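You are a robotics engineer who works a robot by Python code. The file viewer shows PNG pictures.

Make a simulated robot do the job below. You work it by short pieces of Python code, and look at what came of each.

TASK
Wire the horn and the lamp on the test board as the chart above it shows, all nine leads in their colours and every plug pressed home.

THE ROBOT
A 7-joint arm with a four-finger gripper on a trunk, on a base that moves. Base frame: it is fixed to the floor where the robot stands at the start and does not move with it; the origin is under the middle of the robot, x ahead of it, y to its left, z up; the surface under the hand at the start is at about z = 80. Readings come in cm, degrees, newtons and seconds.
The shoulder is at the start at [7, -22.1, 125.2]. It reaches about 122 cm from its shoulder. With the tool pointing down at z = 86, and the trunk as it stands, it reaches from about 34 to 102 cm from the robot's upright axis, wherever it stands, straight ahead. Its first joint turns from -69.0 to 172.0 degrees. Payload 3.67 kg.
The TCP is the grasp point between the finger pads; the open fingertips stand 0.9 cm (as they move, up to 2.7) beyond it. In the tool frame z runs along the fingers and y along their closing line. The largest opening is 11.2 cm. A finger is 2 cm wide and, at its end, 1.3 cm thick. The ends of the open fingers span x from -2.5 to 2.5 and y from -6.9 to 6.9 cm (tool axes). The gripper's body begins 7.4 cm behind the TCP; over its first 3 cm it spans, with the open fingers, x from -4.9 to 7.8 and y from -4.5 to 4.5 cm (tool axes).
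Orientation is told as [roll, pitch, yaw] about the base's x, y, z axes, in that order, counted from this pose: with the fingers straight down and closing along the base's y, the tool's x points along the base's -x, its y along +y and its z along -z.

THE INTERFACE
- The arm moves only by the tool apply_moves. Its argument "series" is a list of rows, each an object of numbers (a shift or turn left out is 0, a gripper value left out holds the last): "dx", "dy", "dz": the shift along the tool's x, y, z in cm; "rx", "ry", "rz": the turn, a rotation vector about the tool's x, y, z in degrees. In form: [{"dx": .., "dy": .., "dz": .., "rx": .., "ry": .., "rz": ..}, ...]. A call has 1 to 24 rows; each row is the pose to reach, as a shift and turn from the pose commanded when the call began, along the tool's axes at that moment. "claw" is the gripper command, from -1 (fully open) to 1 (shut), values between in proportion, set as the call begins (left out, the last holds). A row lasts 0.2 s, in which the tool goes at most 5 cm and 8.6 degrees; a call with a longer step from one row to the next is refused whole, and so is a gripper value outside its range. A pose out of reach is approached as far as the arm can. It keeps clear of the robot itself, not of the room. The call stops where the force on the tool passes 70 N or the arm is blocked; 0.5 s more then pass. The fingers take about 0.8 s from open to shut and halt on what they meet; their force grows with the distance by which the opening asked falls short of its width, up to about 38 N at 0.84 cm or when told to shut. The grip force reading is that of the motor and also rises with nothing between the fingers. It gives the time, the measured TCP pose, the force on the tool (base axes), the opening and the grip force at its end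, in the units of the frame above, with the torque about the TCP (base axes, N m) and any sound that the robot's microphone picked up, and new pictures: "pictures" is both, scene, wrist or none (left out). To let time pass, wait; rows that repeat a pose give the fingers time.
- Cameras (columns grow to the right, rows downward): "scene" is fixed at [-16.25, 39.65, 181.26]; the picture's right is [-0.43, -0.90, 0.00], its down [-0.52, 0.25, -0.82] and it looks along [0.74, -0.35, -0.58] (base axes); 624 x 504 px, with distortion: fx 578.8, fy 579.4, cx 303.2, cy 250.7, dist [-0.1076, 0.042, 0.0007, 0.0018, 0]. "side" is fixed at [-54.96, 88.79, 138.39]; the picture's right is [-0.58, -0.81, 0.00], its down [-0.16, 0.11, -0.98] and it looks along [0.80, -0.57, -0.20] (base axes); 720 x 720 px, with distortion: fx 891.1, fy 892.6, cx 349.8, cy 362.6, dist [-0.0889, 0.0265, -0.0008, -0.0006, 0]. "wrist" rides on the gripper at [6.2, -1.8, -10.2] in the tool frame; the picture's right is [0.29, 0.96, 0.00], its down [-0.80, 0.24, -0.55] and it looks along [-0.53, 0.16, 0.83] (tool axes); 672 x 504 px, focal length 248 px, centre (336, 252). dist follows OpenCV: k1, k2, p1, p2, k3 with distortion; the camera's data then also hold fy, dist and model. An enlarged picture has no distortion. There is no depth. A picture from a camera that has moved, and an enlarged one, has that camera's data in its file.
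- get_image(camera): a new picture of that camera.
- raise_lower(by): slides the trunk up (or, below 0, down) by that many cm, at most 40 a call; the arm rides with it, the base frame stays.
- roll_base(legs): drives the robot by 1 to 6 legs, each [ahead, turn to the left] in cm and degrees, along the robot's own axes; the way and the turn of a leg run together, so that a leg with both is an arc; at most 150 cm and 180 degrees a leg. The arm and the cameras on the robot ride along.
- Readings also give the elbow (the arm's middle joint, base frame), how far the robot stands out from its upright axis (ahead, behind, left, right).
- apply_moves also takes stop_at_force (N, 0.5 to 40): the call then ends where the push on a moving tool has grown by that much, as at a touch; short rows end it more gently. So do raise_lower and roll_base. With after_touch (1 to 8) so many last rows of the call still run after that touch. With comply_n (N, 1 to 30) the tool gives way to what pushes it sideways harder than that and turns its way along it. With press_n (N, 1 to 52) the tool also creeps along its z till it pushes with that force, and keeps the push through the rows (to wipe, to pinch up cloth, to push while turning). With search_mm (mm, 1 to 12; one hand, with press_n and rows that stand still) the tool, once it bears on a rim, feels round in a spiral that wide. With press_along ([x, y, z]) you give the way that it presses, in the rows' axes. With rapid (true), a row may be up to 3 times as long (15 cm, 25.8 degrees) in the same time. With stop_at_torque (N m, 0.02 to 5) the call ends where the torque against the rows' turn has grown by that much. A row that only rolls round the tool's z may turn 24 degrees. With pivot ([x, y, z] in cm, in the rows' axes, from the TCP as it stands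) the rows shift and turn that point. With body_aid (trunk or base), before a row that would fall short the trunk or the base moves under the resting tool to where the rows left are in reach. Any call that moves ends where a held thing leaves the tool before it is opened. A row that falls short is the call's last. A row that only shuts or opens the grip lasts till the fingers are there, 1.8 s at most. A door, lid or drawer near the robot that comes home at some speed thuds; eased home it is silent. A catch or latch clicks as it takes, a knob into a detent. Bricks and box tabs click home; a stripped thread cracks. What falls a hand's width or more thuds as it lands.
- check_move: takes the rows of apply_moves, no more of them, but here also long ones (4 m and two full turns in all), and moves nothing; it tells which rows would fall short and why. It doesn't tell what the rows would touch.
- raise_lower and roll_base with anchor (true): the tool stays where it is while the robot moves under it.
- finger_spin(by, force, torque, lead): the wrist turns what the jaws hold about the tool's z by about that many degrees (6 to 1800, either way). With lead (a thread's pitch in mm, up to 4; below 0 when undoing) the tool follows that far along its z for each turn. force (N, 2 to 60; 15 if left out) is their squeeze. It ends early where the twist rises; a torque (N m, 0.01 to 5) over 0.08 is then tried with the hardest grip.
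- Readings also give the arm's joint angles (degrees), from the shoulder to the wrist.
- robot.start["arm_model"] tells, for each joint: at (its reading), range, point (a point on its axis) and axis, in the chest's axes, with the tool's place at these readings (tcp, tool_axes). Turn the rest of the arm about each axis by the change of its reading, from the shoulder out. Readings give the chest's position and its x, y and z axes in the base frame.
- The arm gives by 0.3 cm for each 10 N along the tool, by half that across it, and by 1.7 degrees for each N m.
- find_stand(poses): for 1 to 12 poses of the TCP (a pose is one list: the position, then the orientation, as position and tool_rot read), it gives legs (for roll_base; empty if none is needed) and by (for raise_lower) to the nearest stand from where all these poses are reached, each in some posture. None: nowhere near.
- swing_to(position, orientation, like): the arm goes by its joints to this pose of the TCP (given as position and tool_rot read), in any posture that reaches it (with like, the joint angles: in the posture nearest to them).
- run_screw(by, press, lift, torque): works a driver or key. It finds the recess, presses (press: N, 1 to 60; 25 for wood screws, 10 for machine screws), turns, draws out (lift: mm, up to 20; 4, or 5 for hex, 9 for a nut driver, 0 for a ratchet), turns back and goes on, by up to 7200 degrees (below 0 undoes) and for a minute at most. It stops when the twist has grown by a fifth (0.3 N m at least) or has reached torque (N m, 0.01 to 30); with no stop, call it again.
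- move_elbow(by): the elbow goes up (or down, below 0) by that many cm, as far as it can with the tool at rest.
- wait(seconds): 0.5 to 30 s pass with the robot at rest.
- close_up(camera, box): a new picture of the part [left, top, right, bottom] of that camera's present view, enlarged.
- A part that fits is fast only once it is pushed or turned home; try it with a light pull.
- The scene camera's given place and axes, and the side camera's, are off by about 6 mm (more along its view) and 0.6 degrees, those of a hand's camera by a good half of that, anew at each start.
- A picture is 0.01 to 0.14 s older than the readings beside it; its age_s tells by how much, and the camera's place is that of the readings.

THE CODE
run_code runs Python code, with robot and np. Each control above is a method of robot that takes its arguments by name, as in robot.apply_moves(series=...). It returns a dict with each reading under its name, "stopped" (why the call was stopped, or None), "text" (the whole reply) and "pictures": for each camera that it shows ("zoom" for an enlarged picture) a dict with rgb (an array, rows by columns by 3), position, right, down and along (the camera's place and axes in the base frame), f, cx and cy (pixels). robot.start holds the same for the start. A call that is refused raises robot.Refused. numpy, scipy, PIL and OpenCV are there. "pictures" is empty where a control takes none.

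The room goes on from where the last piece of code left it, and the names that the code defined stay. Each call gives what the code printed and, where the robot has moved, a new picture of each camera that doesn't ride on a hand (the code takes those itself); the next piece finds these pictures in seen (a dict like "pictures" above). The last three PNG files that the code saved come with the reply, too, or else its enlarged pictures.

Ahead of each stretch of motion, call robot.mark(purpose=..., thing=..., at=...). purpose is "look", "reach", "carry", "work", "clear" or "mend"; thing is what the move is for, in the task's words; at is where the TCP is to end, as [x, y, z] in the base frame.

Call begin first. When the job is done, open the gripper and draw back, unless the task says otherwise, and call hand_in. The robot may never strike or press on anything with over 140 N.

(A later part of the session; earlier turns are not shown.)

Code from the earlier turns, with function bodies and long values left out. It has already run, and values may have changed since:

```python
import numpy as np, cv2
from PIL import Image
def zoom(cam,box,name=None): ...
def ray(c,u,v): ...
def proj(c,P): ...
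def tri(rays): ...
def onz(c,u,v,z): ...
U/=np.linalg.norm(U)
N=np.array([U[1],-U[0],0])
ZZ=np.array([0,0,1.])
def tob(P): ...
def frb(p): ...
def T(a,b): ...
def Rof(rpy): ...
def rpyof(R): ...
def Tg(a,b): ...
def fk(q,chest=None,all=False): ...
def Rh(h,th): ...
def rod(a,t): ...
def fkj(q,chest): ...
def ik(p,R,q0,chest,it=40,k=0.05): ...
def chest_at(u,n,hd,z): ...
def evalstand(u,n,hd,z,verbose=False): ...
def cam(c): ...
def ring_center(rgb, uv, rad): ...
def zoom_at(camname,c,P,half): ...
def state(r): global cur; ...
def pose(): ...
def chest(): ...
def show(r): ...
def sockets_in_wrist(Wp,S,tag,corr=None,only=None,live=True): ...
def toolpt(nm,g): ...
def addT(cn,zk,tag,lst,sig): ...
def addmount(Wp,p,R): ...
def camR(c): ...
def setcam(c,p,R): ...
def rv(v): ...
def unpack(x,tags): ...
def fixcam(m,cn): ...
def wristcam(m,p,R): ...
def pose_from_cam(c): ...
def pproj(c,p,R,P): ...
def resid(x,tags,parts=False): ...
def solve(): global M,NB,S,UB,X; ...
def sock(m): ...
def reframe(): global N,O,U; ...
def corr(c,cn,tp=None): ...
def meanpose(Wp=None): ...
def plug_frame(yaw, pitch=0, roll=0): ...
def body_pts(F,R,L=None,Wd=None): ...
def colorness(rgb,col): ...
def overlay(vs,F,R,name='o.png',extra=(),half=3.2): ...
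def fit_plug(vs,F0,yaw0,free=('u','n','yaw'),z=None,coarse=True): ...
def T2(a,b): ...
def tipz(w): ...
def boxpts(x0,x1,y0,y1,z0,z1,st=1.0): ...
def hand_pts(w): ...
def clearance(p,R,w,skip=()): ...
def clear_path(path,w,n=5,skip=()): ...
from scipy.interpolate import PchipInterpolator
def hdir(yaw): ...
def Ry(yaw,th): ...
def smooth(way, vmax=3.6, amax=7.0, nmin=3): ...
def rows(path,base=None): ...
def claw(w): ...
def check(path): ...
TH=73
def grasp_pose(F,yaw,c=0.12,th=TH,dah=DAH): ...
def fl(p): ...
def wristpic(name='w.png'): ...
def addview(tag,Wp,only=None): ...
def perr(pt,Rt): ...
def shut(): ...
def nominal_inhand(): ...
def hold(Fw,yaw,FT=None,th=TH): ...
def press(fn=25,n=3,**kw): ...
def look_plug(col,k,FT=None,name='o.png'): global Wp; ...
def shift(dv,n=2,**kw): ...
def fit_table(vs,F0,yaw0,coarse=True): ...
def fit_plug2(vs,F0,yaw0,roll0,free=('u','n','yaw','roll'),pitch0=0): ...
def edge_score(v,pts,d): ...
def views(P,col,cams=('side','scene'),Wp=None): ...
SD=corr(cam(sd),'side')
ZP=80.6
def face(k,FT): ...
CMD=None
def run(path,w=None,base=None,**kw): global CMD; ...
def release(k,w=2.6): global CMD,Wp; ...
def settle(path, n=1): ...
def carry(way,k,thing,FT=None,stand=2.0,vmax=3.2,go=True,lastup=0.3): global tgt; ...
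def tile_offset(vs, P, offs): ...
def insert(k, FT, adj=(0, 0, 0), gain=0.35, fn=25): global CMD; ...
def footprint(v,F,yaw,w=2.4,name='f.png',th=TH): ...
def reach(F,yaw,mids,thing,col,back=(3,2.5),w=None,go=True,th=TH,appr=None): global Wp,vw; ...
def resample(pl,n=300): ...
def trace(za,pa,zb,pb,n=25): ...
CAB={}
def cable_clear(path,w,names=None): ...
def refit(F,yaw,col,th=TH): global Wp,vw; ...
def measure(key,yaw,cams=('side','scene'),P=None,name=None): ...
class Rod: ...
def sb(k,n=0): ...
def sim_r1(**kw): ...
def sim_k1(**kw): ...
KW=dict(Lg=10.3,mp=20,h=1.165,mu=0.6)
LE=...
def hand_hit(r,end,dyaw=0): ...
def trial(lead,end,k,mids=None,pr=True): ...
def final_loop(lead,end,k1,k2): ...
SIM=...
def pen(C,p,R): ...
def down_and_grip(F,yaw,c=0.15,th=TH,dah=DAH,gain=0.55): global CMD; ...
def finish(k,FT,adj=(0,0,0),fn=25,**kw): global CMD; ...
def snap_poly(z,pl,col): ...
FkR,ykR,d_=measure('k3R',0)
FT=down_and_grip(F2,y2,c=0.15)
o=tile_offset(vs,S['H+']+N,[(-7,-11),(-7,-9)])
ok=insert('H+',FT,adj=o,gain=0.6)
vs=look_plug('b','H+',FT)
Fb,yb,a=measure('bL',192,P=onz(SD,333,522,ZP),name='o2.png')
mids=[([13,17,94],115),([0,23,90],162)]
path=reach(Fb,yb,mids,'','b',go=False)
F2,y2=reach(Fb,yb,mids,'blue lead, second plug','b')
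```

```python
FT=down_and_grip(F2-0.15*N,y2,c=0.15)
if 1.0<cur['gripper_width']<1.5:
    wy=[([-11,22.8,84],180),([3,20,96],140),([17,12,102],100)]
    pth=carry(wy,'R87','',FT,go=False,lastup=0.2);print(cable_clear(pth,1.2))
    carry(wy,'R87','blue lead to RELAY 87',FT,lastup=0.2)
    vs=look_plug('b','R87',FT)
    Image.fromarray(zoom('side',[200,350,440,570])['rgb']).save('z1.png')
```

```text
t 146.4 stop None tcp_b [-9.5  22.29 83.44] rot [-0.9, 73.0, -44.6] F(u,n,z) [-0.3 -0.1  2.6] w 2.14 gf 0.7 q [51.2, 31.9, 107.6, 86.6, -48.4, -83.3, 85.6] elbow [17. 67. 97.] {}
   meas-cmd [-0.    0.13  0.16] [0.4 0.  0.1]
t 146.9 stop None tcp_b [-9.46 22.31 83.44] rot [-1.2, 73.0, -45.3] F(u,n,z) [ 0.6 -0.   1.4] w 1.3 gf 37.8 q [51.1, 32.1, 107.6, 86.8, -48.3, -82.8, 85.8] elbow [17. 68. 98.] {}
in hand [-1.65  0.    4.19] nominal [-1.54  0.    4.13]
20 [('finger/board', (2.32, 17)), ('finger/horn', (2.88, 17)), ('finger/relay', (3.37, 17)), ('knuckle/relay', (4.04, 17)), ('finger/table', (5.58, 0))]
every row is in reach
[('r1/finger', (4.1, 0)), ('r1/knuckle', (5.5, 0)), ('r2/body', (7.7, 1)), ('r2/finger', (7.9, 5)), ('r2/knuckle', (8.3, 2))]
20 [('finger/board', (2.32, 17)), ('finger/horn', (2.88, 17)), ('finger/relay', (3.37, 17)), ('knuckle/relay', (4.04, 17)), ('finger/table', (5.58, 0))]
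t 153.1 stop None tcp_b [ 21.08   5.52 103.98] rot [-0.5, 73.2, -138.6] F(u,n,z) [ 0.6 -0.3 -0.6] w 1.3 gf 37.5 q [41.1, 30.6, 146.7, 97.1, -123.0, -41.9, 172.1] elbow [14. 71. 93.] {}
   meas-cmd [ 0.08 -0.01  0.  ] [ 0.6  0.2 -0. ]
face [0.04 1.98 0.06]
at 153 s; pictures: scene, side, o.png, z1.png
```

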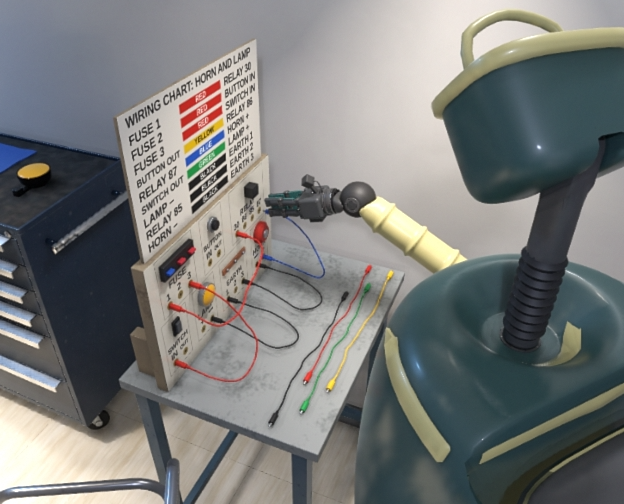

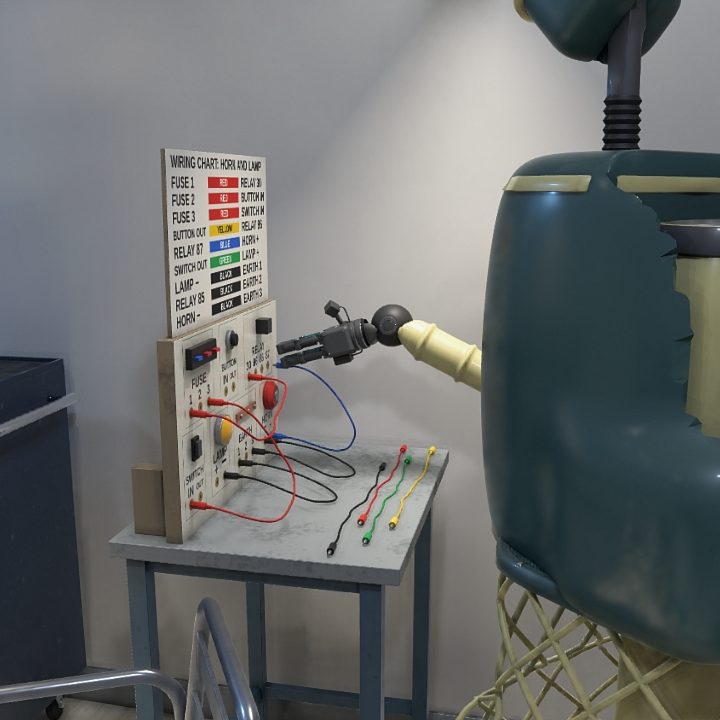

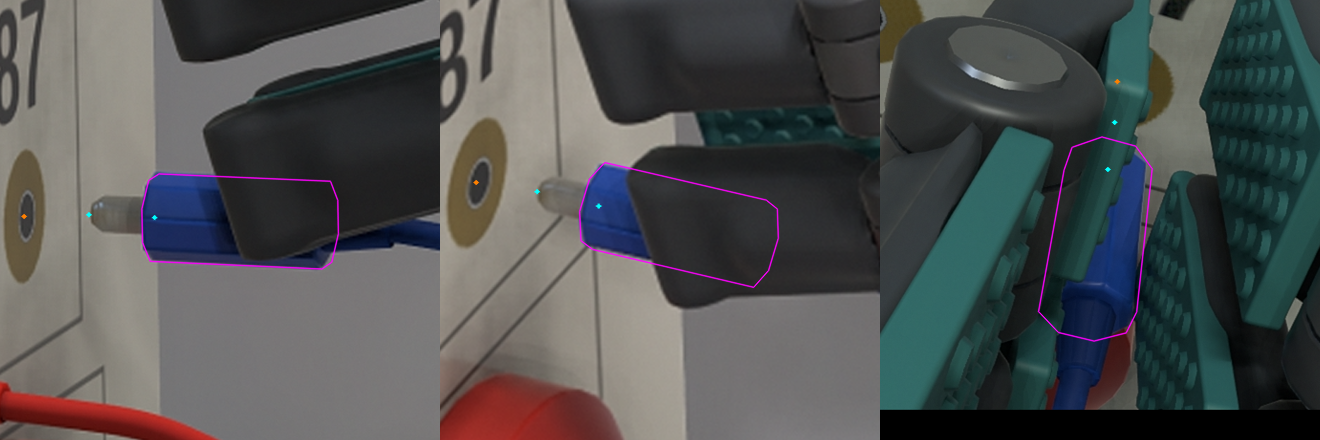

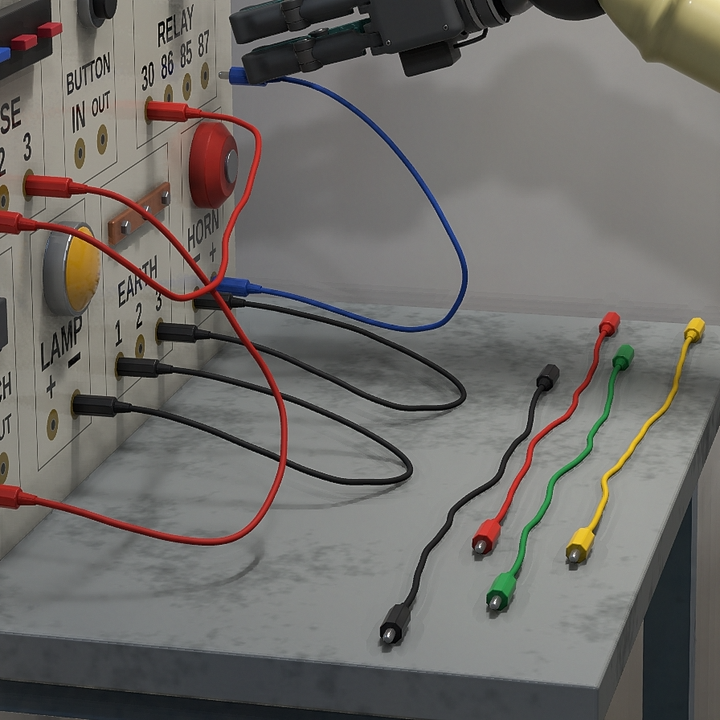

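```python
p,R=CMD
print(robot.check_move(series=rows([(p-N*d_,R) for d_ in(0.5,1,1.5,2,2.5,3)],CMD))['text'])
print(robot.check_move(series=rows([(p+N*d_+ZZ*d_*0.8,R) for d_ in(1,2,3,4)],CMD))['text'])
ch=chest();q0=np.array(cur['joint angles'])
for d_ in(0,1,2,2.7):
    q,e,pt=ik(p-N*d_,R,q0,ch,it=3,k=0);print(q.round(1),round(e,2))
```

```text
every row is in reach
would fall short: row 2, 3, 4 (row 2: joint 3, 7 at its end (1 is at the shoulder); short by 0.8 cm and 1.0 degrees; another posture of the arm reaches the last pose; with body_aid the robot looks for a place from which the rows are in reach)
[  40.5   30.1  147.    97.5 -124.4  -42.3  172. ] 0.45
[  41.3   29.3  146.7   96.2 -124.6  -42.1  172. ] 0.24
[  42.1   28.5  146.2   95.  -124.7  -41.9  172. ] 0.14
[  42.6   28.   145.9   94.1 -124.8  -41.8  172. ] 0.07
at 153 s; pictures: scene, side
```

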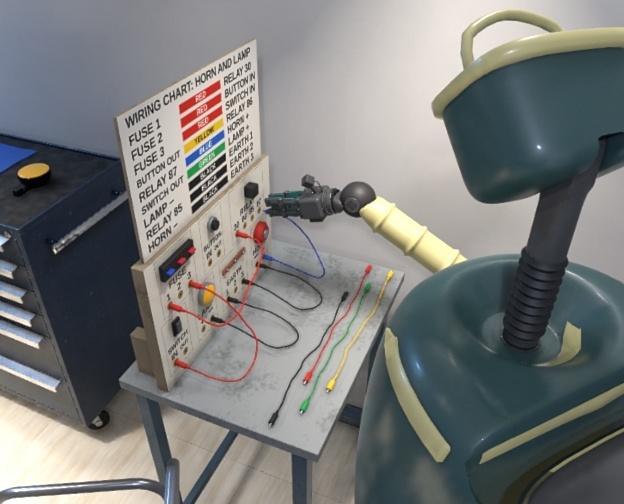

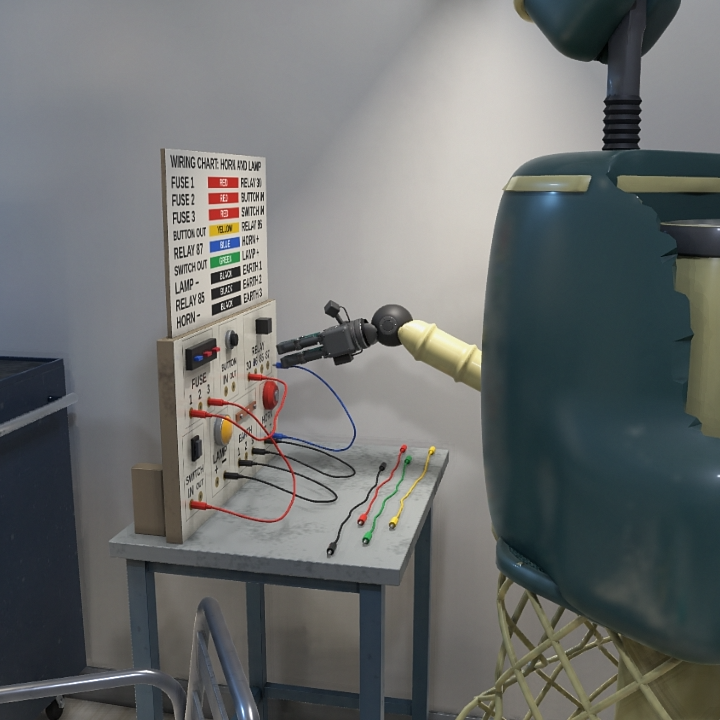

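```python
ok=insert('R87',FT,adj=np.array([0,0,0.01]),gain=0.6);print(ok)
vs=look_plug('b','R87',FT)
```

```text
t 154.6 stop None tcp_b [ 20.96   4.24 104.05] rot [-0.1, 72.5, -138.6] F(u,n,z) [-0.5  3.9 -0.2] w 1.3 gf 37.2 q [41.9, 29.0, 146.6, 95.8, -124.6, -42.9, 172.5] elbow [14. 70. 93.] {}
   meas-cmd [0.01 0.36 0.11] [ 0.2 -0.5 -0. ]
face [-0.05  0.74  0.05]
t 155.6 stop None tcp_b [ 20.99   3.45 104.26] rot [-0.1, 72.1, -138.5] F(u,n,z) [ 0.1 11.  -0.4] w 1.3 gf 37.5 q [42.6, 28.4, 146.1, 94.9, -124.9, -43.2, 172.6] elbow [14. 68. 93.] {}
['mean force: [-7.17, -5.79, 0.49]', 'heard: snap']
face [-0.02 -0.03  0.24]
t 156.4 stop None tcp_b [ 20.99   3.5  104.21] rot [0.3, 72.9, -138.4] F(u,n,z) [ 1.1 -4.2  0.8] w 1.3 gf 37.4 q [42.2, 28.6, 146.3, 95.2, -124.7, -42.2, 172.3] elbow [14. 69. 93.] {}
{'mean force': [2.9, 0.53, 1.15]}
pull -2.5 face [-0.01 -0.02  0.24]
True
face [-0.05 -0.01  0.18]
at 156 s; pictures: scene, side, o.png
```

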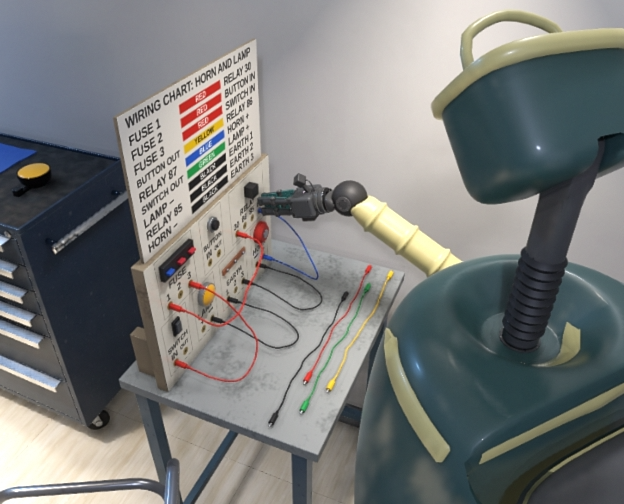

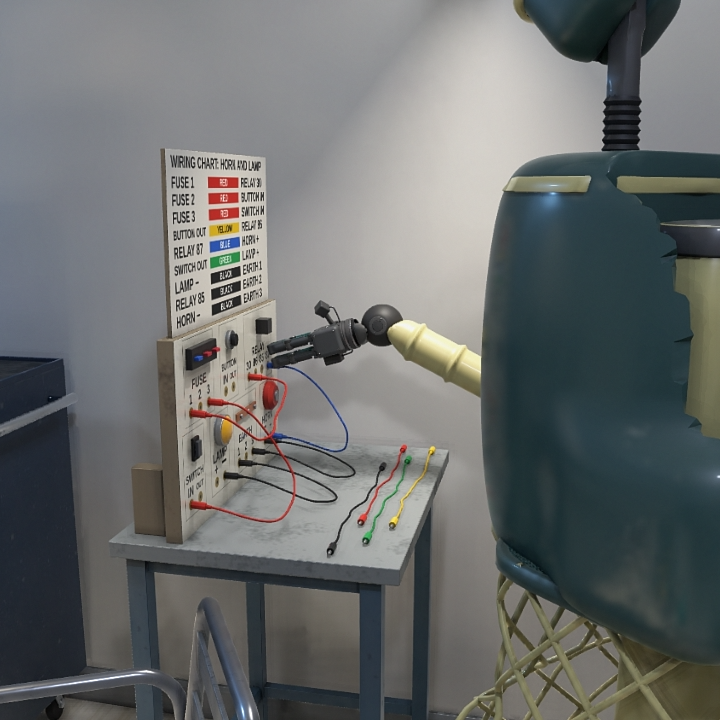

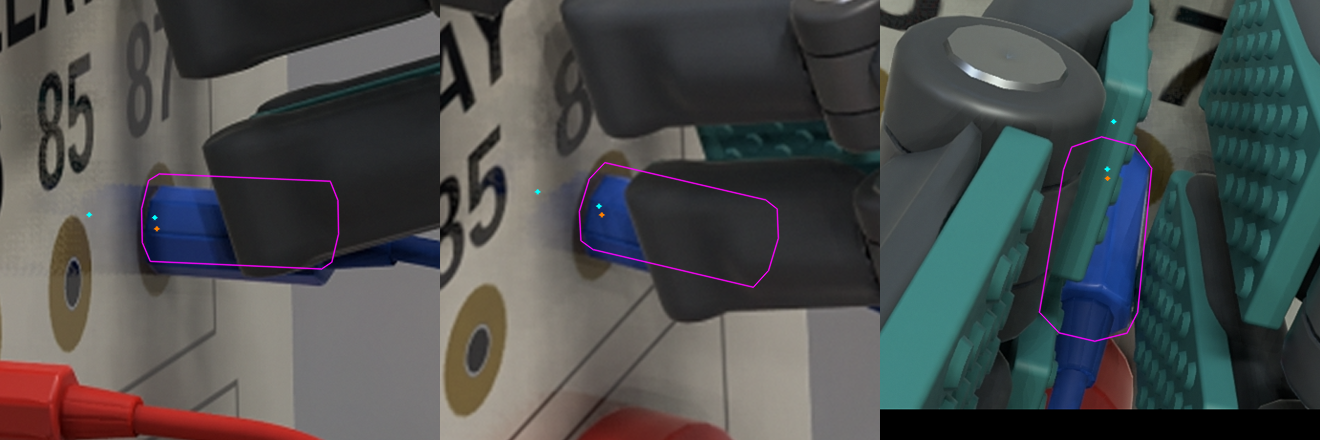

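```python
CAB['b']=SIM['b']
release('R87',2.1)
p,R=CMD
back=[(p+N*1.5+ZZ*0.9,R@rv([0,0,-3])),(p+N*4+ZZ*2.5,R@rv([0,0,-9])),(p+N*7.5+ZZ*3.5-U*0.5,R@rv([0,0,-15])),(p+N*10+ZZ*3.8-U*1,R@rv([0,0,-20]))]
print(robot.check_move(series=rows(back,CMD))['text'])
ch=chest();q=np.array(cur['joint angles'])
for pb,Rb in back: q,e,_=ik(pb,Rb,q,ch,it=5,k=0)
print(q.round(0),e)
pg,Rg=grasp_pose(FkR,2,c=0.15);pS=pg+ZZ*8+N*1.5-U*1
for like in ([72,28,72,98,8,104,118],):
    qS,e,pt=ik(pS,Rg,like,ch,it=6,k=0);print(qS.round(0),e,tob(pt[3]).round(0))
    pth=[fkj(q*(1-s)+qS*s,ch)[:2] for s in np.linspace(0,1,15)]
    print(np.array([tob(x[0]) for x in pth]).round(0).tolist());print(clear_path(pth,2.1),cable_clear(pth,2.1))
```

```text
t 157.1 stop None tcp_b [ 20.99   3.6  104.04] rot [0.2, 73.0, -138.5] F(u,n,z) [-0.3 -0.3 -0.5] w 2.03 gf 0.0 q [42.2, 28.5, 146.3, 95.2, -124.8, -42.1, 172.4] elbow [14. 69. 93.] {}
every row is in reach
[  40.   41.  146.  108. -123.  -42.  161.] 1.0401736865963445e-11
[ 76.  35.  74. 112.  11. 115. 121.] 2.483116635866986 [ 23.  64. 113.]
[[20.0, 14.0, 108.0], [14.0, 11.0, 111.0], [10.0, 9.0, 114.0], [7.0, 8.0, 116.0], [5.0, 8.0, 118.0], [5.0, 7.0, 119.0], [5.0, 6.0, 119.0], [7.0, 6.0, 117.0], [9.0, 5.0, 114.0], [10.0, 6.0, 110.0], [12.0, 8.0, 106.0], [14.0, 10.0, 101.0], [15.0, 14.0, 96.0], [16.0, 20.0, 93.0], [17.0, 25.0, 91.0]]
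[('finger/relay', (0.92, 9)), ('finger/board', (1.82, 8)), ('finger/plugR30', (3.29, 10)), ('knuckle/plugR30', (4.18, 10)), ('knuckle/relay', (4.67, 8))] [('b/finger', (1.3, 12)), ('r2/knuckle', (2.2, 11)), ('r2/box', (2.9, 11)), ('r2/finger', (3.1, 11)), ('r2/body', (3.3, 11))]
at 157 s; pictures: scene, side
```

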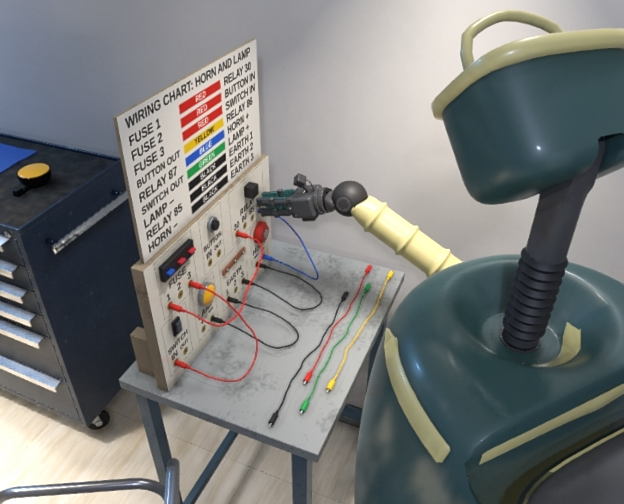

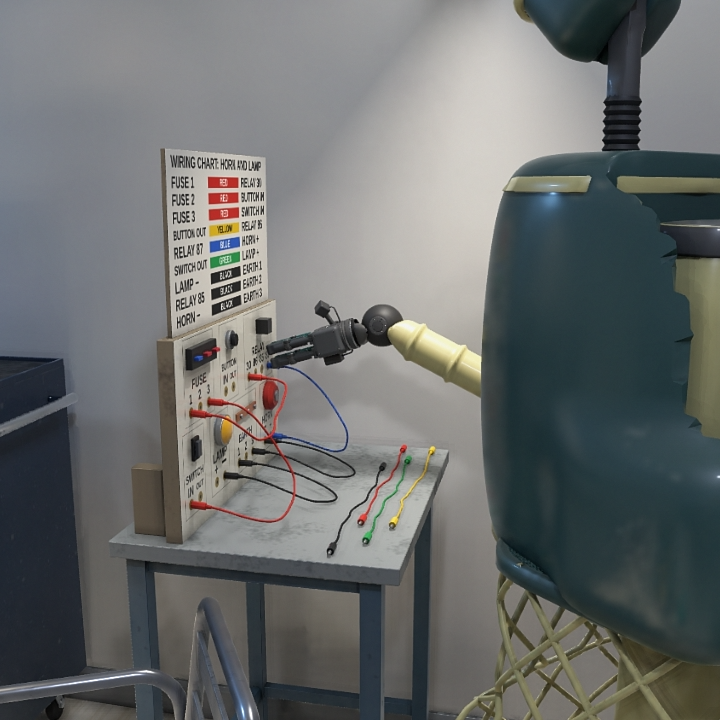

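```python
def swivel_scan(p,R,q0,ch):
    q,e,pt=ik(p,R,q0,ch,it=10,k=0);out=[]
    for sg in(1,-1):
        qq=q.copy();prev=None
        for i in range(14):
            _,_,J,pt=fkj(qq,ch);nv=np.linalg.svd(J)[2][-1]
            nv*=np.sign(nv[0])*sg if prev is None else np.sign(nv@prev);prev=nv
            qq,e,pt=ik(p,R,qq+nv*9,ch,it=4,k=0)
            if i%2: out.append((tob(pt[3]).round(0)[2],qq.round(0).astype(int).tolist(),round(e,1)))
    return sorted(out)
for nm,F,y_ in(('k3R',FkR,2),('yR',frb(LE['y'][1]),0)):
    print(nm)
    for o_ in swivel_scan(*grasp_pose(F,y_),[76,30,70,105,10,105,120],ch): print('  ',o_)
```

```text
k3R
   (np.float64(78.0), [19, 16, 143, 103, -49, 94, 72], np.float64(0.0))
   (np.float64(82.0), [25, 22, 133, 103, -41, 100, 79], np.float64(0.0))
   (np.float64(86.0), [32, 27, 123, 103, -33, 106, 86], np.float64(0.0))
   (np.float64(90.0), [40, 31, 113, 103, -25, 110, 94], np.float64(0.0))
   (np.float64(95.0), [48, 33, 102, 103, -17, 112, 102], np.float64(0.0))
   (np.float64(100.0), [56, 34, 91, 103, -8, 114, 110], np.float64(0.0))
   (np.float64(105.0), [64, 33, 81, 103, 1, 114, 118], np.float64(0.0))
   (np.float64(115.0), [80, 28, 60, 103, 18, 112, 134], np.float64(0.0))
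   (np.float64(121.0), [87, 24, 50, 103, 27, 109, 143], np.float64(0.0))
   (np.float64(126.0), [94, 18, 41, 103, 36, 104, 150], np.float64(0.0))
   (np.float64(130.0), [99, 11, 32, 103, 44, 98, 158], np.float64(0.0))
   (np.float64(134.0), [103, 3, 23, 103, 52, 90, 165], np.float64(0.0))
   (np.float64(136.0), [106, -7, 15, 103, 59, 82, 170], np.float64(0.0))
   (np.float64(137.0), [108, -14, 8, 103, 64, 74, 172], np.float64(1.4))
yR
   (np.float64(82.0), [19, 28, 147, 103, -37, 88, 76], np.float64(1.0))
   (np.float64(86.0), [24, 34, 139, 103, -32, 92, 82], np.float64(0.0))
   (np.float64(90.0), [31, 39, 128, 103, -25, 96, 90], np.float64(0.0))
   (np.float64(95.0), [39, 43, 116, 103, -19, 99, 97], np.float64(0.0))
   (np.float64(100.0), [48, 46, 104, 103, -12, 101, 104], np.float64(0.0))
   (np.float64(104.0), [57, 47, 92, 103, -6, 102, 111], np.float64(0.0))
   (np.float64(109.0), [66, 46, 80, 103, 1, 103, 118], np.float64(0.0))
   (np.float64(118.0), [83, 41, 56, 103, 14, 101, 133], np.float64(0.0))
   (np.float64(123.0), [91, 36, 45, 103, 21, 98, 140], np.float64(0.0))
   (np.float64(128.0), [97, 30, 34, 103, 29, 94, 148], np.float64(0.0))
   (np.float64(132.0), [102, 22, 24, 103, 36, 89, 156], np.float64(0.0))
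   (np.float64(135.0), [105, 13, 15, 103, 43, 83, 164], np.float64(0.0))
   (np.float64(137.0), [107, -1, 2, 103, 52, 71, 172], np.float64(1.7))
   (np.float64(137.0), [107, 4, 6, 103, 49, 75, 172], np.float64(0.0))
at 157 s; pictures: none, as the robot has not moved
```

```python
p,R=CMD
for nb,(tb,ty) in [(17,((15,29,100),30)),(20,((15,29,100),30)),(20,((17,28,96),15)),(17,((14,31,102),45))]:
    endb=(p+N*nb+ZZ*4-U*2,R@rv([0,0,-25]))
    back=smooth([CMD,(p+N*3+ZZ*2,R@rv([0,0,-7])),endb],amax=6)
    q=np.array(cur['joint angles'])
    for pb,Rb in back: q,e,_=ik(pb,Rb,q,ch,it=5,k=0)
    pS,RS=frb(tb),Ry(ty,TH)
    qS,e2,pt=ik(pS,RS,[92,32,55,118,18,90,128],ch,it=8,k=0)
    pth=[fkj(q*(1-s)+qS*s,ch)[:2] for s in np.linspace(0,1,15)]
    print(nb,tb,q.round(0),round(e,2),qS.round(0),round(e2,2),tob(pt[3]).round(0));print('  ',np.array([tob(x[0]) for x in pth[::2]]).round(0).tolist());print('  ',clear_path(pth,2.1,n=3),cable_clear(pth,2.1)[:2])
```

```text
17 (15, 29, 100) [  36.   50.  147.  116. -121.  -39.  160.] 0.07 [102.  41.  50. 130.  10.  97. 125.] 0.0 [ 25.  69. 131.]
   [[19.0, 21.0, 108.0], [6.0, 16.0, 114.0], [-2.0, 15.0, 119.0], [-5.0, 13.0, 121.0], [-4.0, 12.0, 118.0], [1.0, 13.0, 112.0], [7.0, 18.0, 104.0], [15.0, 29.0, 100.0]]
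   [('finger/button', (6.88, 9)), ('finger/board', (8.36, 8)), ('finger/fuse', (8.45, 9))] [('r2/finger', (6.0, 12)), ('b/finger', (8.6, 0))]
20 (15, 29, 100) [  34.   54.  147.  119. -120.  -36.  161.] 0.09 [102.  41.  50. 130.  10.  97. 125.] 0.0 [ 25.  69. 131.]
   [[19.0, 24.0, 108.0], [7.0, 19.0, 114.0], [-1.0, 17.0, 119.0], [-3.0, 15.0, 120.0], [-2.0, 13.0, 118.0], [2.0, 14.0, 111.0], [8.0, 19.0, 104.0], [15.0, 29.0, 100.0]]
   [('finger/button', (8.18, 9)), ('finger/board', (9.8, 8)), ('finger/fuse', (10.1, 9))] [('r2/finger', (6.4, 12)), ('r2/knuckle', (8.9, 12))]
20 (17, 28, 96) [  34.   54.  147.  119. -120.  -36.  161.] 0.09 [ 96.  35.  54. 121.  18. 107. 130.] 0.0 [ 24.  64. 127.]
   [[19.0, 24.0, 108.0], [8.0, 18.0, 113.0], [2.0, 15.0, 118.0], [0.0, 12.0, 119.0], [2.0, 10.0, 114.0], [6.0, 11.0, 107.0], [11.0, 17.0, 99.0], [17.0, 28.0, 96.0]]
   [('finger/button', (4.73, 9)), ('finger/plugR30', (5.29, 10)), ('finger/board', (6.41, 9))] [('r2/finger', (1.8, 11)), ('r2/knuckle', (4.1, 11))]
17 (14, 31, 102) [  36.   50.  147.  116. -121.  -39.  160.] 0.07 [107.  49.  45. 136.  -1.  82. 119.] 0.0 [ 26.  77. 134.]
   [[19.0, 21.0, 108.0], [6.0, 17.0, 114.0], [-3.0, 16.0, 118.0], [-6.0, 16.0, 120.0], [-6.0, 16.0, 118.0], [-1.0, 17.0, 113.0], [6.0, 21.0, 107.0], [14.0, 31.0, 102.0]]
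   [('finger/button', (10.69, 8)), ('finger/fuse', (11.18, 8)), ('finger/relay', (11.7, 2))] [('b/finger', (8.6, 0)), ('r2/finger', (10.1, 12))]
at 157 s; pictures: none, as the robot has not moved
```

```python
def trial2(lead,end,k,mids,show_=True):
    A,B=LE[lead];r=Rod(A,B,**KW);r.step();P=np.array((A,B)[end]);y0=(180,0)[end];T=sb(k,4.2)
    way=[(P,y0)]+mids+[(T+[0,0,.3],90),(sb(k),90)]
    W=np.array([list(b)+[y] for b,y in way],float);seg=np.maximum(np.linalg.norm(np.diff(W[:,:3],axis=0),axis=1),abs(np.diff(W[:,3]))/6)+1e-6
    ss=np.r_[0,np.cumsum(seg)];f=PchipInterpolator(ss,W);mx=0;mn=99;ul=99;ur=-99
    for t in np.linspace(0,ss[-1],int(ss[-1]/0.8)+2)[1:]:
        y=f(t);r.clamp(end,y[:3],y[3]);r.step();on=r.x[:,2]<80.75
        if on.any(): mx=max(mx,r.x[on,1].max());mn=min(mn,r.x[on,1].min());ul=min(ul,r.x[on,0].min());ur=max(ur,r.x[on,0].max())
    if show_: print(lead,'LR'[end],k,r.plug(1-end),hand_hit(r,1-end),'on table n',round(mn,1),round(mx,1),'u',round(ul,1),round(ur,1));print('    ',r.x[::5].round(0).astype(int).tolist())
    return r
trial2('k3',0,'E2',[([-24,24.5,84],176),([-10,20,89],140),([4,12,88],100)]);
trial2('k3',0,'E2',[([-24,24.5,84],176),([-10,22,97],140),([4,14,90],100)]);
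trial2('k3',0,'E2',[([-24,24,84],178),([-8,19,88],170),([4,11,87],120)]);
trial2('k3',0,'R85',[([-24,24.5,84],176),([-8,21,95],130),([12,12,102],100)]);
```

```text
k3 L E2 (array([26.1, 23.5, 80.6]), 30, 1) {'body': np.float64(2.1), 'box': np.float64(1.0), 'ball': np.float64(9.6), 'ballpos': [5.0, 36.0]} on table n 20.1 31.1 u -13.3 26.3
     [[6, 0, 85], [6, 6, 85], [5, 11, 83], [5, 17, 81], [6, 22, 80], [10, 27, 80], [15, 28, 80], [21, 26, 80], [26, 23, 81]]
k3 L E2 (array([22.9, 23.6, 80.6]), 33, 1) {'body': np.float64(2.1), 'box': np.float64(1.0), 'ball': np.float64(10.0), 'ballpos': [2.0, 37.0]} on table n 20.0 31.2 u -14.4 23.2
     [[6, 0, 85], [6, 6, 85], [5, 11, 83], [3, 17, 81], [4, 22, 80], [7, 27, 80], [13, 29, 80], [18, 27, 80], [23, 24, 81]]
k3 L E2 (array([31.2, 23.9, 80.6]), 19, 1) {'body': np.float64(2.1), 'box': np.float64(0.9), 'ball': np.float64(8.4), 'ballpos': [8.0, 32.0]} on table n 19.8 33.6 u -13.3 31.2
     [[6, 0, 85], [6, 6, 85], [6, 11, 83], [7, 17, 81], [10, 22, 80], [14, 25, 80], [20, 27, 80], [26, 26, 80], [31, 24, 81]]
k3 L R85 (array([23.7, 25.3, 80.7]), 347, 4) {'body': np.float64(0.7), 'box': np.float64(0.5), 'ball': np.float64(6.6), 'ballpos': [-0.0, 20.0]} on table n 20.8 27.7 u -14.4 23.7
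     [[17, 0, 101], [17, 6, 101], [14, 10, 97], [12, 12, 92], [9, 14, 87], [10, 18, 83], [13, 22, 80], [18, 24, 80], [24, 25, 81]]
at 157 s; pictures: none, as the robot has not moved
```

```python
p,R=CMD
pg,Rg=grasp_pose(FkR,6,c=0.15)
for nm,mids in {'a':[(frb([19,22,104]),Ry(100,TH)),(frb([16,27,93]),Ry(75,TH)),(frb([17,27,89]),Ry(25,TH))],
                'b':[(frb([17,20,105]),Ry(115,TH)),(frb([14,26,92]),Ry(110,TH)),(frb([16,27,89]),Ry(40,TH))],
                'c':[(frb([18,20,106]),Ry(100,60)),(frb([16,27,95]),Ry(70,65)),(frb([17,27,89]),Ry(25,TH))],
                'd':[(frb([18,20,106]),Ry(105,85)),(frb([16,27,93]),Ry(90,88)),(frb([17,27,89]),Ry(30,78))]}.items():
    way=[CMD,(p+N*3+ZZ*2,R@rv([0,0,-5]))]+mids+[(pg+ZZ*1.6,Rg)]
    path=smooth(way);print(nm,len(path),cable_clear(path[3:],2.1)[:2]);check(path)
```

```text
a 23 [('b/finger', (3.3, 0)), ('b/knuckle', (5.1, 19))]
would fall short: row 9, 10, 11, 12, 13, 14, 15, 16, 17, 18, 19, 20, 21, 22, 23 (row 9: joint 3, 7 at its end (1 is at the shoulder); short by 2.8 cm and 5.0 degrees; another posture of the arm reaches the last pose; with body_aid the robot looks for a place from which the rows are in reach)
b 27 [('b/finger', (3.3, 0)), ('b/knuckle', (5.1, 23))]
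would fall short: row 13, 14, 15, 16, 17, 18, 19, 20, 21, 22, 23, 24 (row 13: joint 3, 7 at its end (1 is at the shoulder); short by 0.2 cm and 8.0 degrees; another posture of the arm reaches the last pose; with body_aid the robot looks for a place from which the rows are in reach)
c 23 [('b/finger', (3.4, 0)), ('b/knuckle', (5.1, 19))]
would fall short: row 8, 9, 10, 11, 12, 13, 14, 15, 16, 17, 18, 19, 20, 21, 22, 23 (row 8: joint 3, 7 at its end (1 is at the shoulder); short by 2.8 cm and 5.0 degrees; another posture of the arm reaches the last pose; with body_aid the robot looks for a place from which the rows are in reach)
d 24 [('b/finger', (3.9, 0)), ('b/knuckle', (5.1, 20))]
every row is in reach
at 157 s; pictures: scene, side
```

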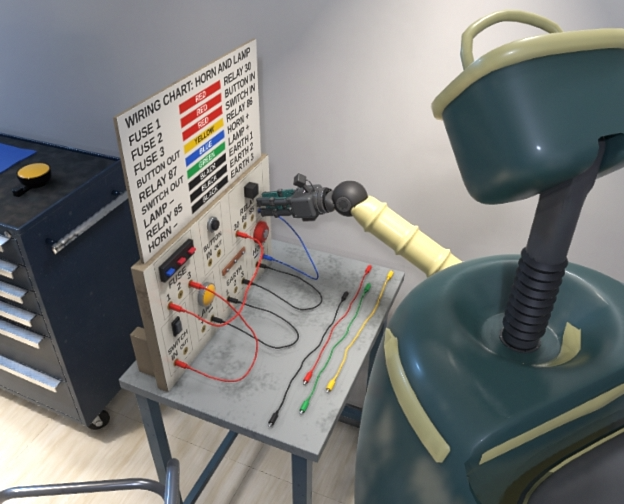

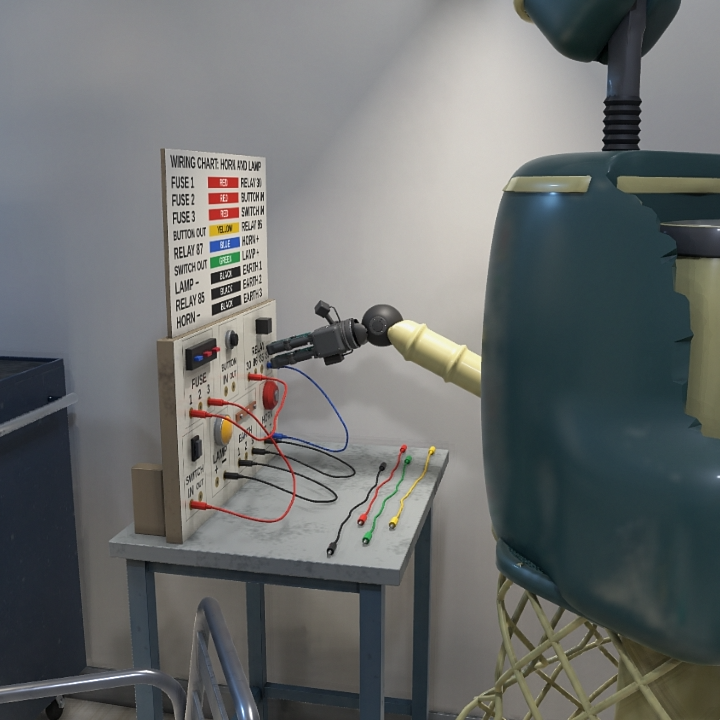

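```python
robot.mark(purpose='reach',thing='third black lead',at=fl(pg))
r=run(path)
F2,y2=refit(FkR,2,'k')
```

```text
t 162.3 stop None tcp_b [18.19 25.47 84.99] rot [0.5, 72.8, 137.8] F(u,n,z) [ 0.2  0.2 -0.6] w 2.03 gf 0.0 q [33.9, 30.3, 120.5, 107.0, -29.8, 104.6, 86.1] elbow [10. 74. 87.] {}
   meas-cmd [-0.01  0.07  0.08] [-0.1 -0.2 -0.1]
{'u': 21.74, 'n': 24.96, 'dz': 0.0, 'yaw': 6.48, 'pitch': 0.0, 'roll': 10.27, 'z': 80.63} 0.38 moved [ 0.06 -0.07  0.02]
at 162 s; pictures: scene, side, w.png, o.png
```

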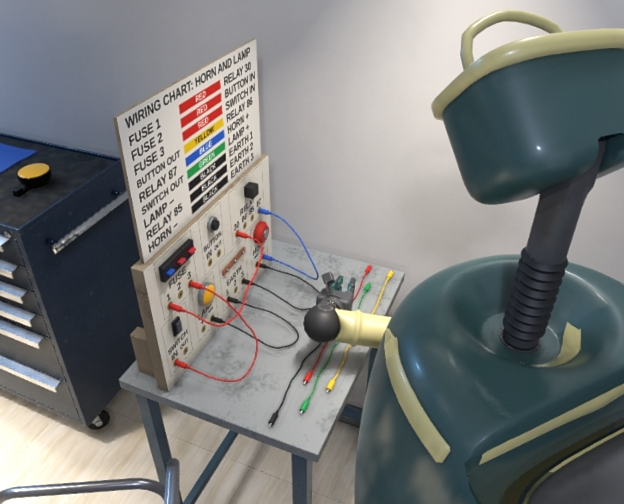

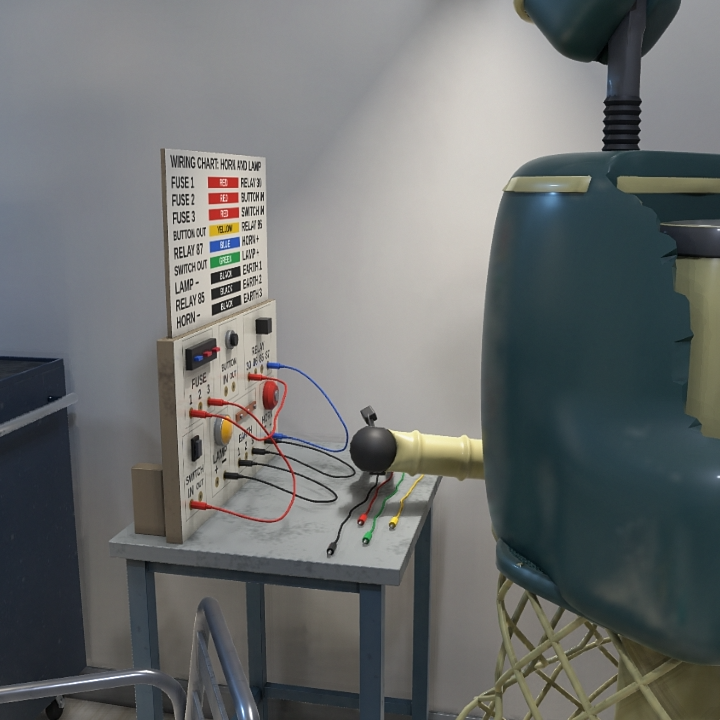

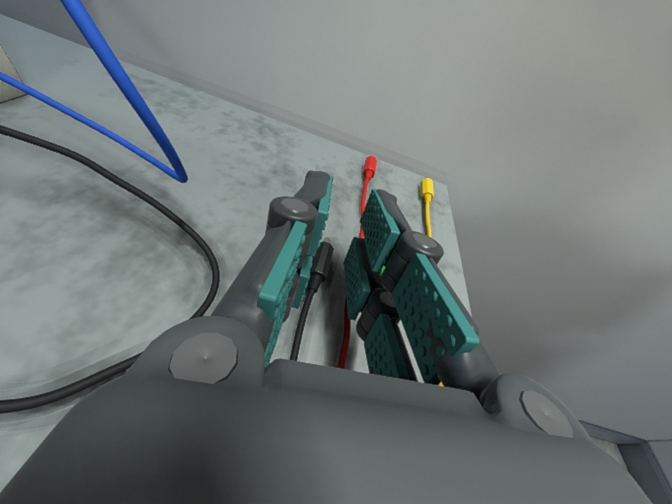

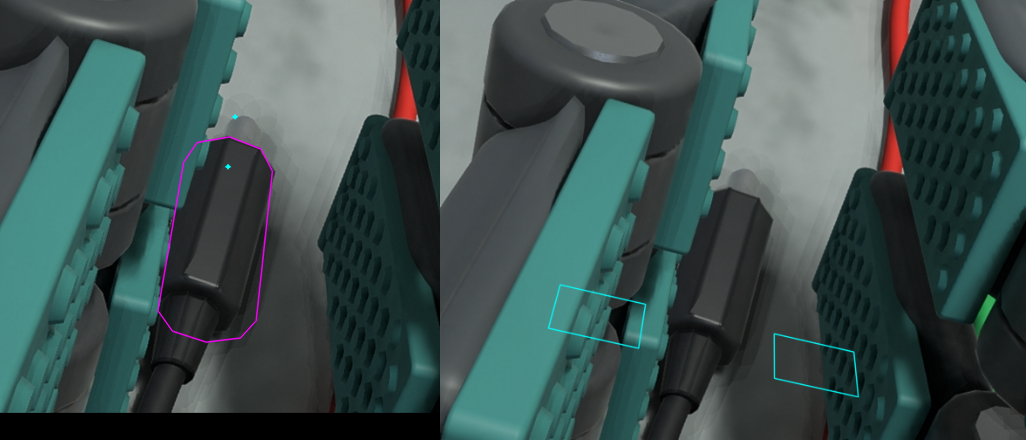

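```python
wy=[([21.2,25,84],8),([14,21,89],45),([7,11,87.5],85)]
trial2('k3',1,'E2',wy)
FT=down_and_grip(FkR-0.15*N,3,c=0.15)
if 1.0<cur['gripper_width']<1.5:
    pth=carry(wy,'E2','',FT,go=False,lastup=0.5);print(cable_clear(pth,1.2))
    carry(wy,'E2','black lead to EARTH 2',FT,lastup=0.5)
    vs=look_plug('k','E2',FT)
    Image.fromarray(zoom('side',[200,350,440,570])['rgb']).save('z1.png')
```

```text
k3 R E2 (array([-25.9,  25.1,  80.6]), 184, 1) {'body': np.float64(2.1), 'box': np.float64(0.9), 'ball': np.float64(5.8), 'ballpos': [-1.0, 23.0]} on table n 17.8 28.1 u -25.9 10.2
     [[-26, 25, 81], [-20, 25, 80], [-14, 24, 80], [-9, 22, 80], [-4, 19, 80], [1, 15, 81], [4, 11, 83], [6, 6, 85], [6, 0, 85]]
t 163.2 stop None tcp_b [18.31 25.08 83.28] rot [0.3, 72.8, 134.6] F(u,n,z) [ 0.7 -0.5 -0.4] w 2.03 gf 0.1 q [33.8, 28.6, 120.4, 104.0, -30.7, 106.1, 87.7] elbow [ 9. 72. 87.] {}
   meas-cmd [ 0.11  0.04 -0.02] [-0.1 -0.2 -0.1]
t 163.8 stop None tcp_b [18.35 25.11 83.25] rot [0.3, 72.8, 134.6] F(u,n,z) [ 0.6 -0.8 -0.6] w 1.31 gf 37.7 q [33.7, 28.6, 120.4, 104.0, -30.7, 106.0, 87.8] elbow [ 9. 73. 87.] {}
in hand [-1.57  0.    4.03] nominal [-1.54  0.    4.13]
18 [('finger/plugE1', (1.49, 14)), ('finger/plugE3', (1.5, 15)), ('finger/board', (2.18, 15)), ('knuckle/plugE3', (3.89, 15)), ('knuckle/plugE1', (3.89, 15))]
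every row is in reach
[('r2/cam', (0.9, 17)), ('r2/body', (3.6, 17)), ('r2/knuckle', (4.1, 15)), ('b/finger', (4.2, 2)), ('r2/finger', (5.2, 13))]
18 [('finger/plugE1', (1.49, 14)), ('finger/plugE3', (1.5, 15)), ('finger/board', (2.18, 15)), ('knuckle/plugE3', (3.89, 15)), ('knuckle/plugE1', (3.89, 15))]
t 168.2 stop None tcp_b [ 6.04  5.39 88.06] rot [-0.1, 72.8, -138.4] F(u,n,z) [-0.2  0.6  0.3] w 1.31 gf 37.4 q [54.0, 38.9, 102.1, 102.5, 3.7, 23.4, 60.9] elbow [ 20.  72. 101.] {}
   meas-cmd [ 0.03 -0.   -0.1 ] [ 0.3 -0.2 -0.1]
face [-0.03  2.03 -0.08]
at 168 s; pictures: scene, side, o.png, z1.png
```

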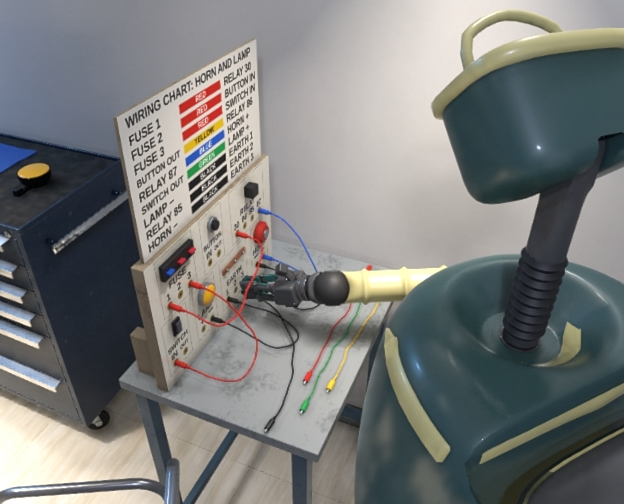

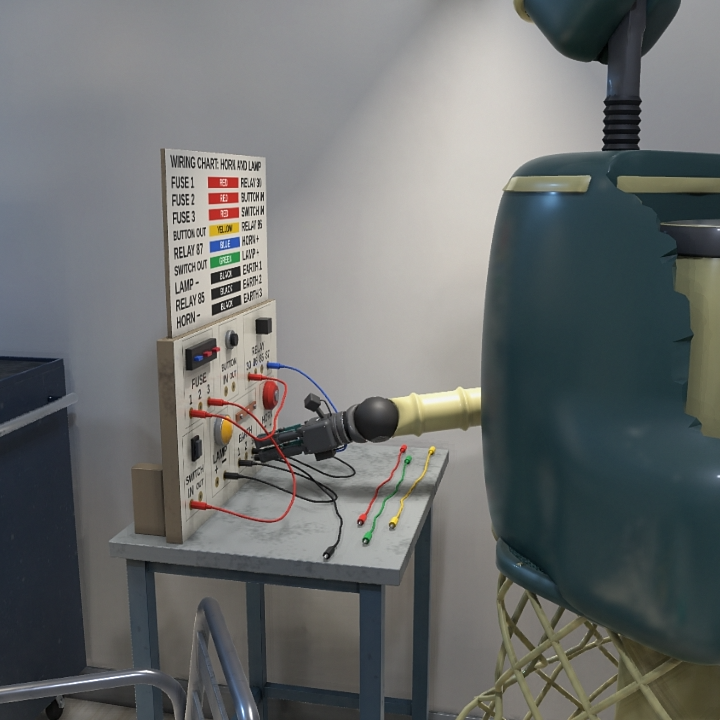

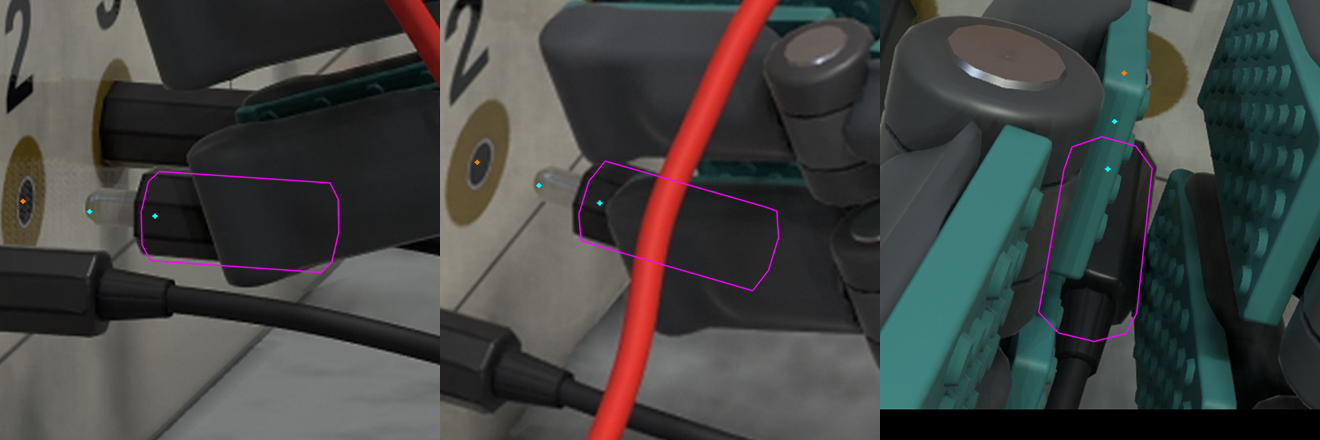

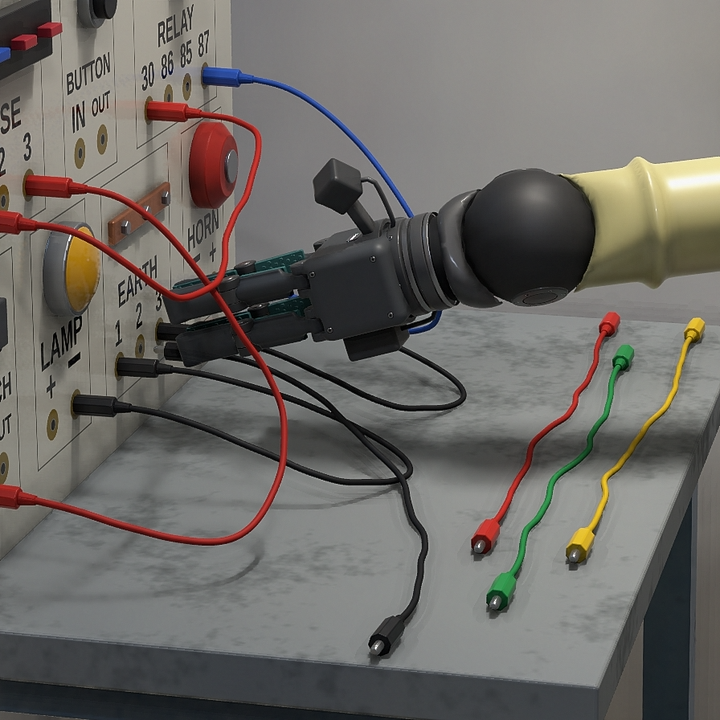

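```python
o=tile_offset(vs,S['E2']+N,[(-6,-5),(-7,-3)]);print(o.round(2))
ok=insert('E2',FT,adj=o,gain=0.6);print(ok)
vs=look_plug('k','E2',FT)
Fk,yk,a=measure('k3L',172,P=onz(SD,328,553,ZP),name='o2.png')
```

```text
[-0.07 -0.07  0.09]
t 170.1 stop stopped in row 6: the force on the tool changed by as much as was asked; the commanded pose now lies on the row's line, as far along as the tool got tcp_b [ 5.92  4.16 87.97] rot [-0.2, 72.8, -138.4] F(u,n,z) [-0.4 -0.1  0.6] w 1.31 gf 37.8 q [54.5, 37.6, 101.9, 100.7, 3.9, 22.9, 60.8] elbow [ 20.  71. 101.] {}
   meas-cmd [-0.17  0.37 -0.14] [ 0.4 -0.2 -0.1]
face [-0.19  0.71 -0.11]
t 171.1 stop None tcp_b [ 6.11  3.49 87.98] rot [-0.4, 72.4, -138.6] F(u,n,z) [-2.2 10.3  1.6] w 1.31 gf 38.0 q [55.6, 37.0, 100.9, 99.8, 5.1, 22.9, 60.6] elbow [ 20.  71. 101.] {}
['mean force: [-8.17, -4.86, 1.97]', 'heard: snap']
face [-0.01  0.06 -0.13]
t 171.9 stop None tcp_b [ 6.11  3.52 87.95] rot [-0.1, 72.9, -138.5] F(u,n,z) [-1.7 -2.4  0.6] w 1.31 gf 38.1 q [54.9, 37.1, 101.6, 99.9, 4.2, 22.7, 60.8] elbow [ 20.  70. 101.] {}
{'mean force': [0.87, 1.56, 0.91]}
pull -1.7 face [ 0.01  0.07 -0.13]
True
face [ 0.04  0.12 -0.26]
k3L {'u': -26.79, 'n': 25.24, 'dz': 0.0, 'yaw': 185.5, 'pitch': 0.0, 'roll': -15.8, 'z': 80.64} 0.54
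at 172 s; pictures: scene, side, o.png, o2.png
```

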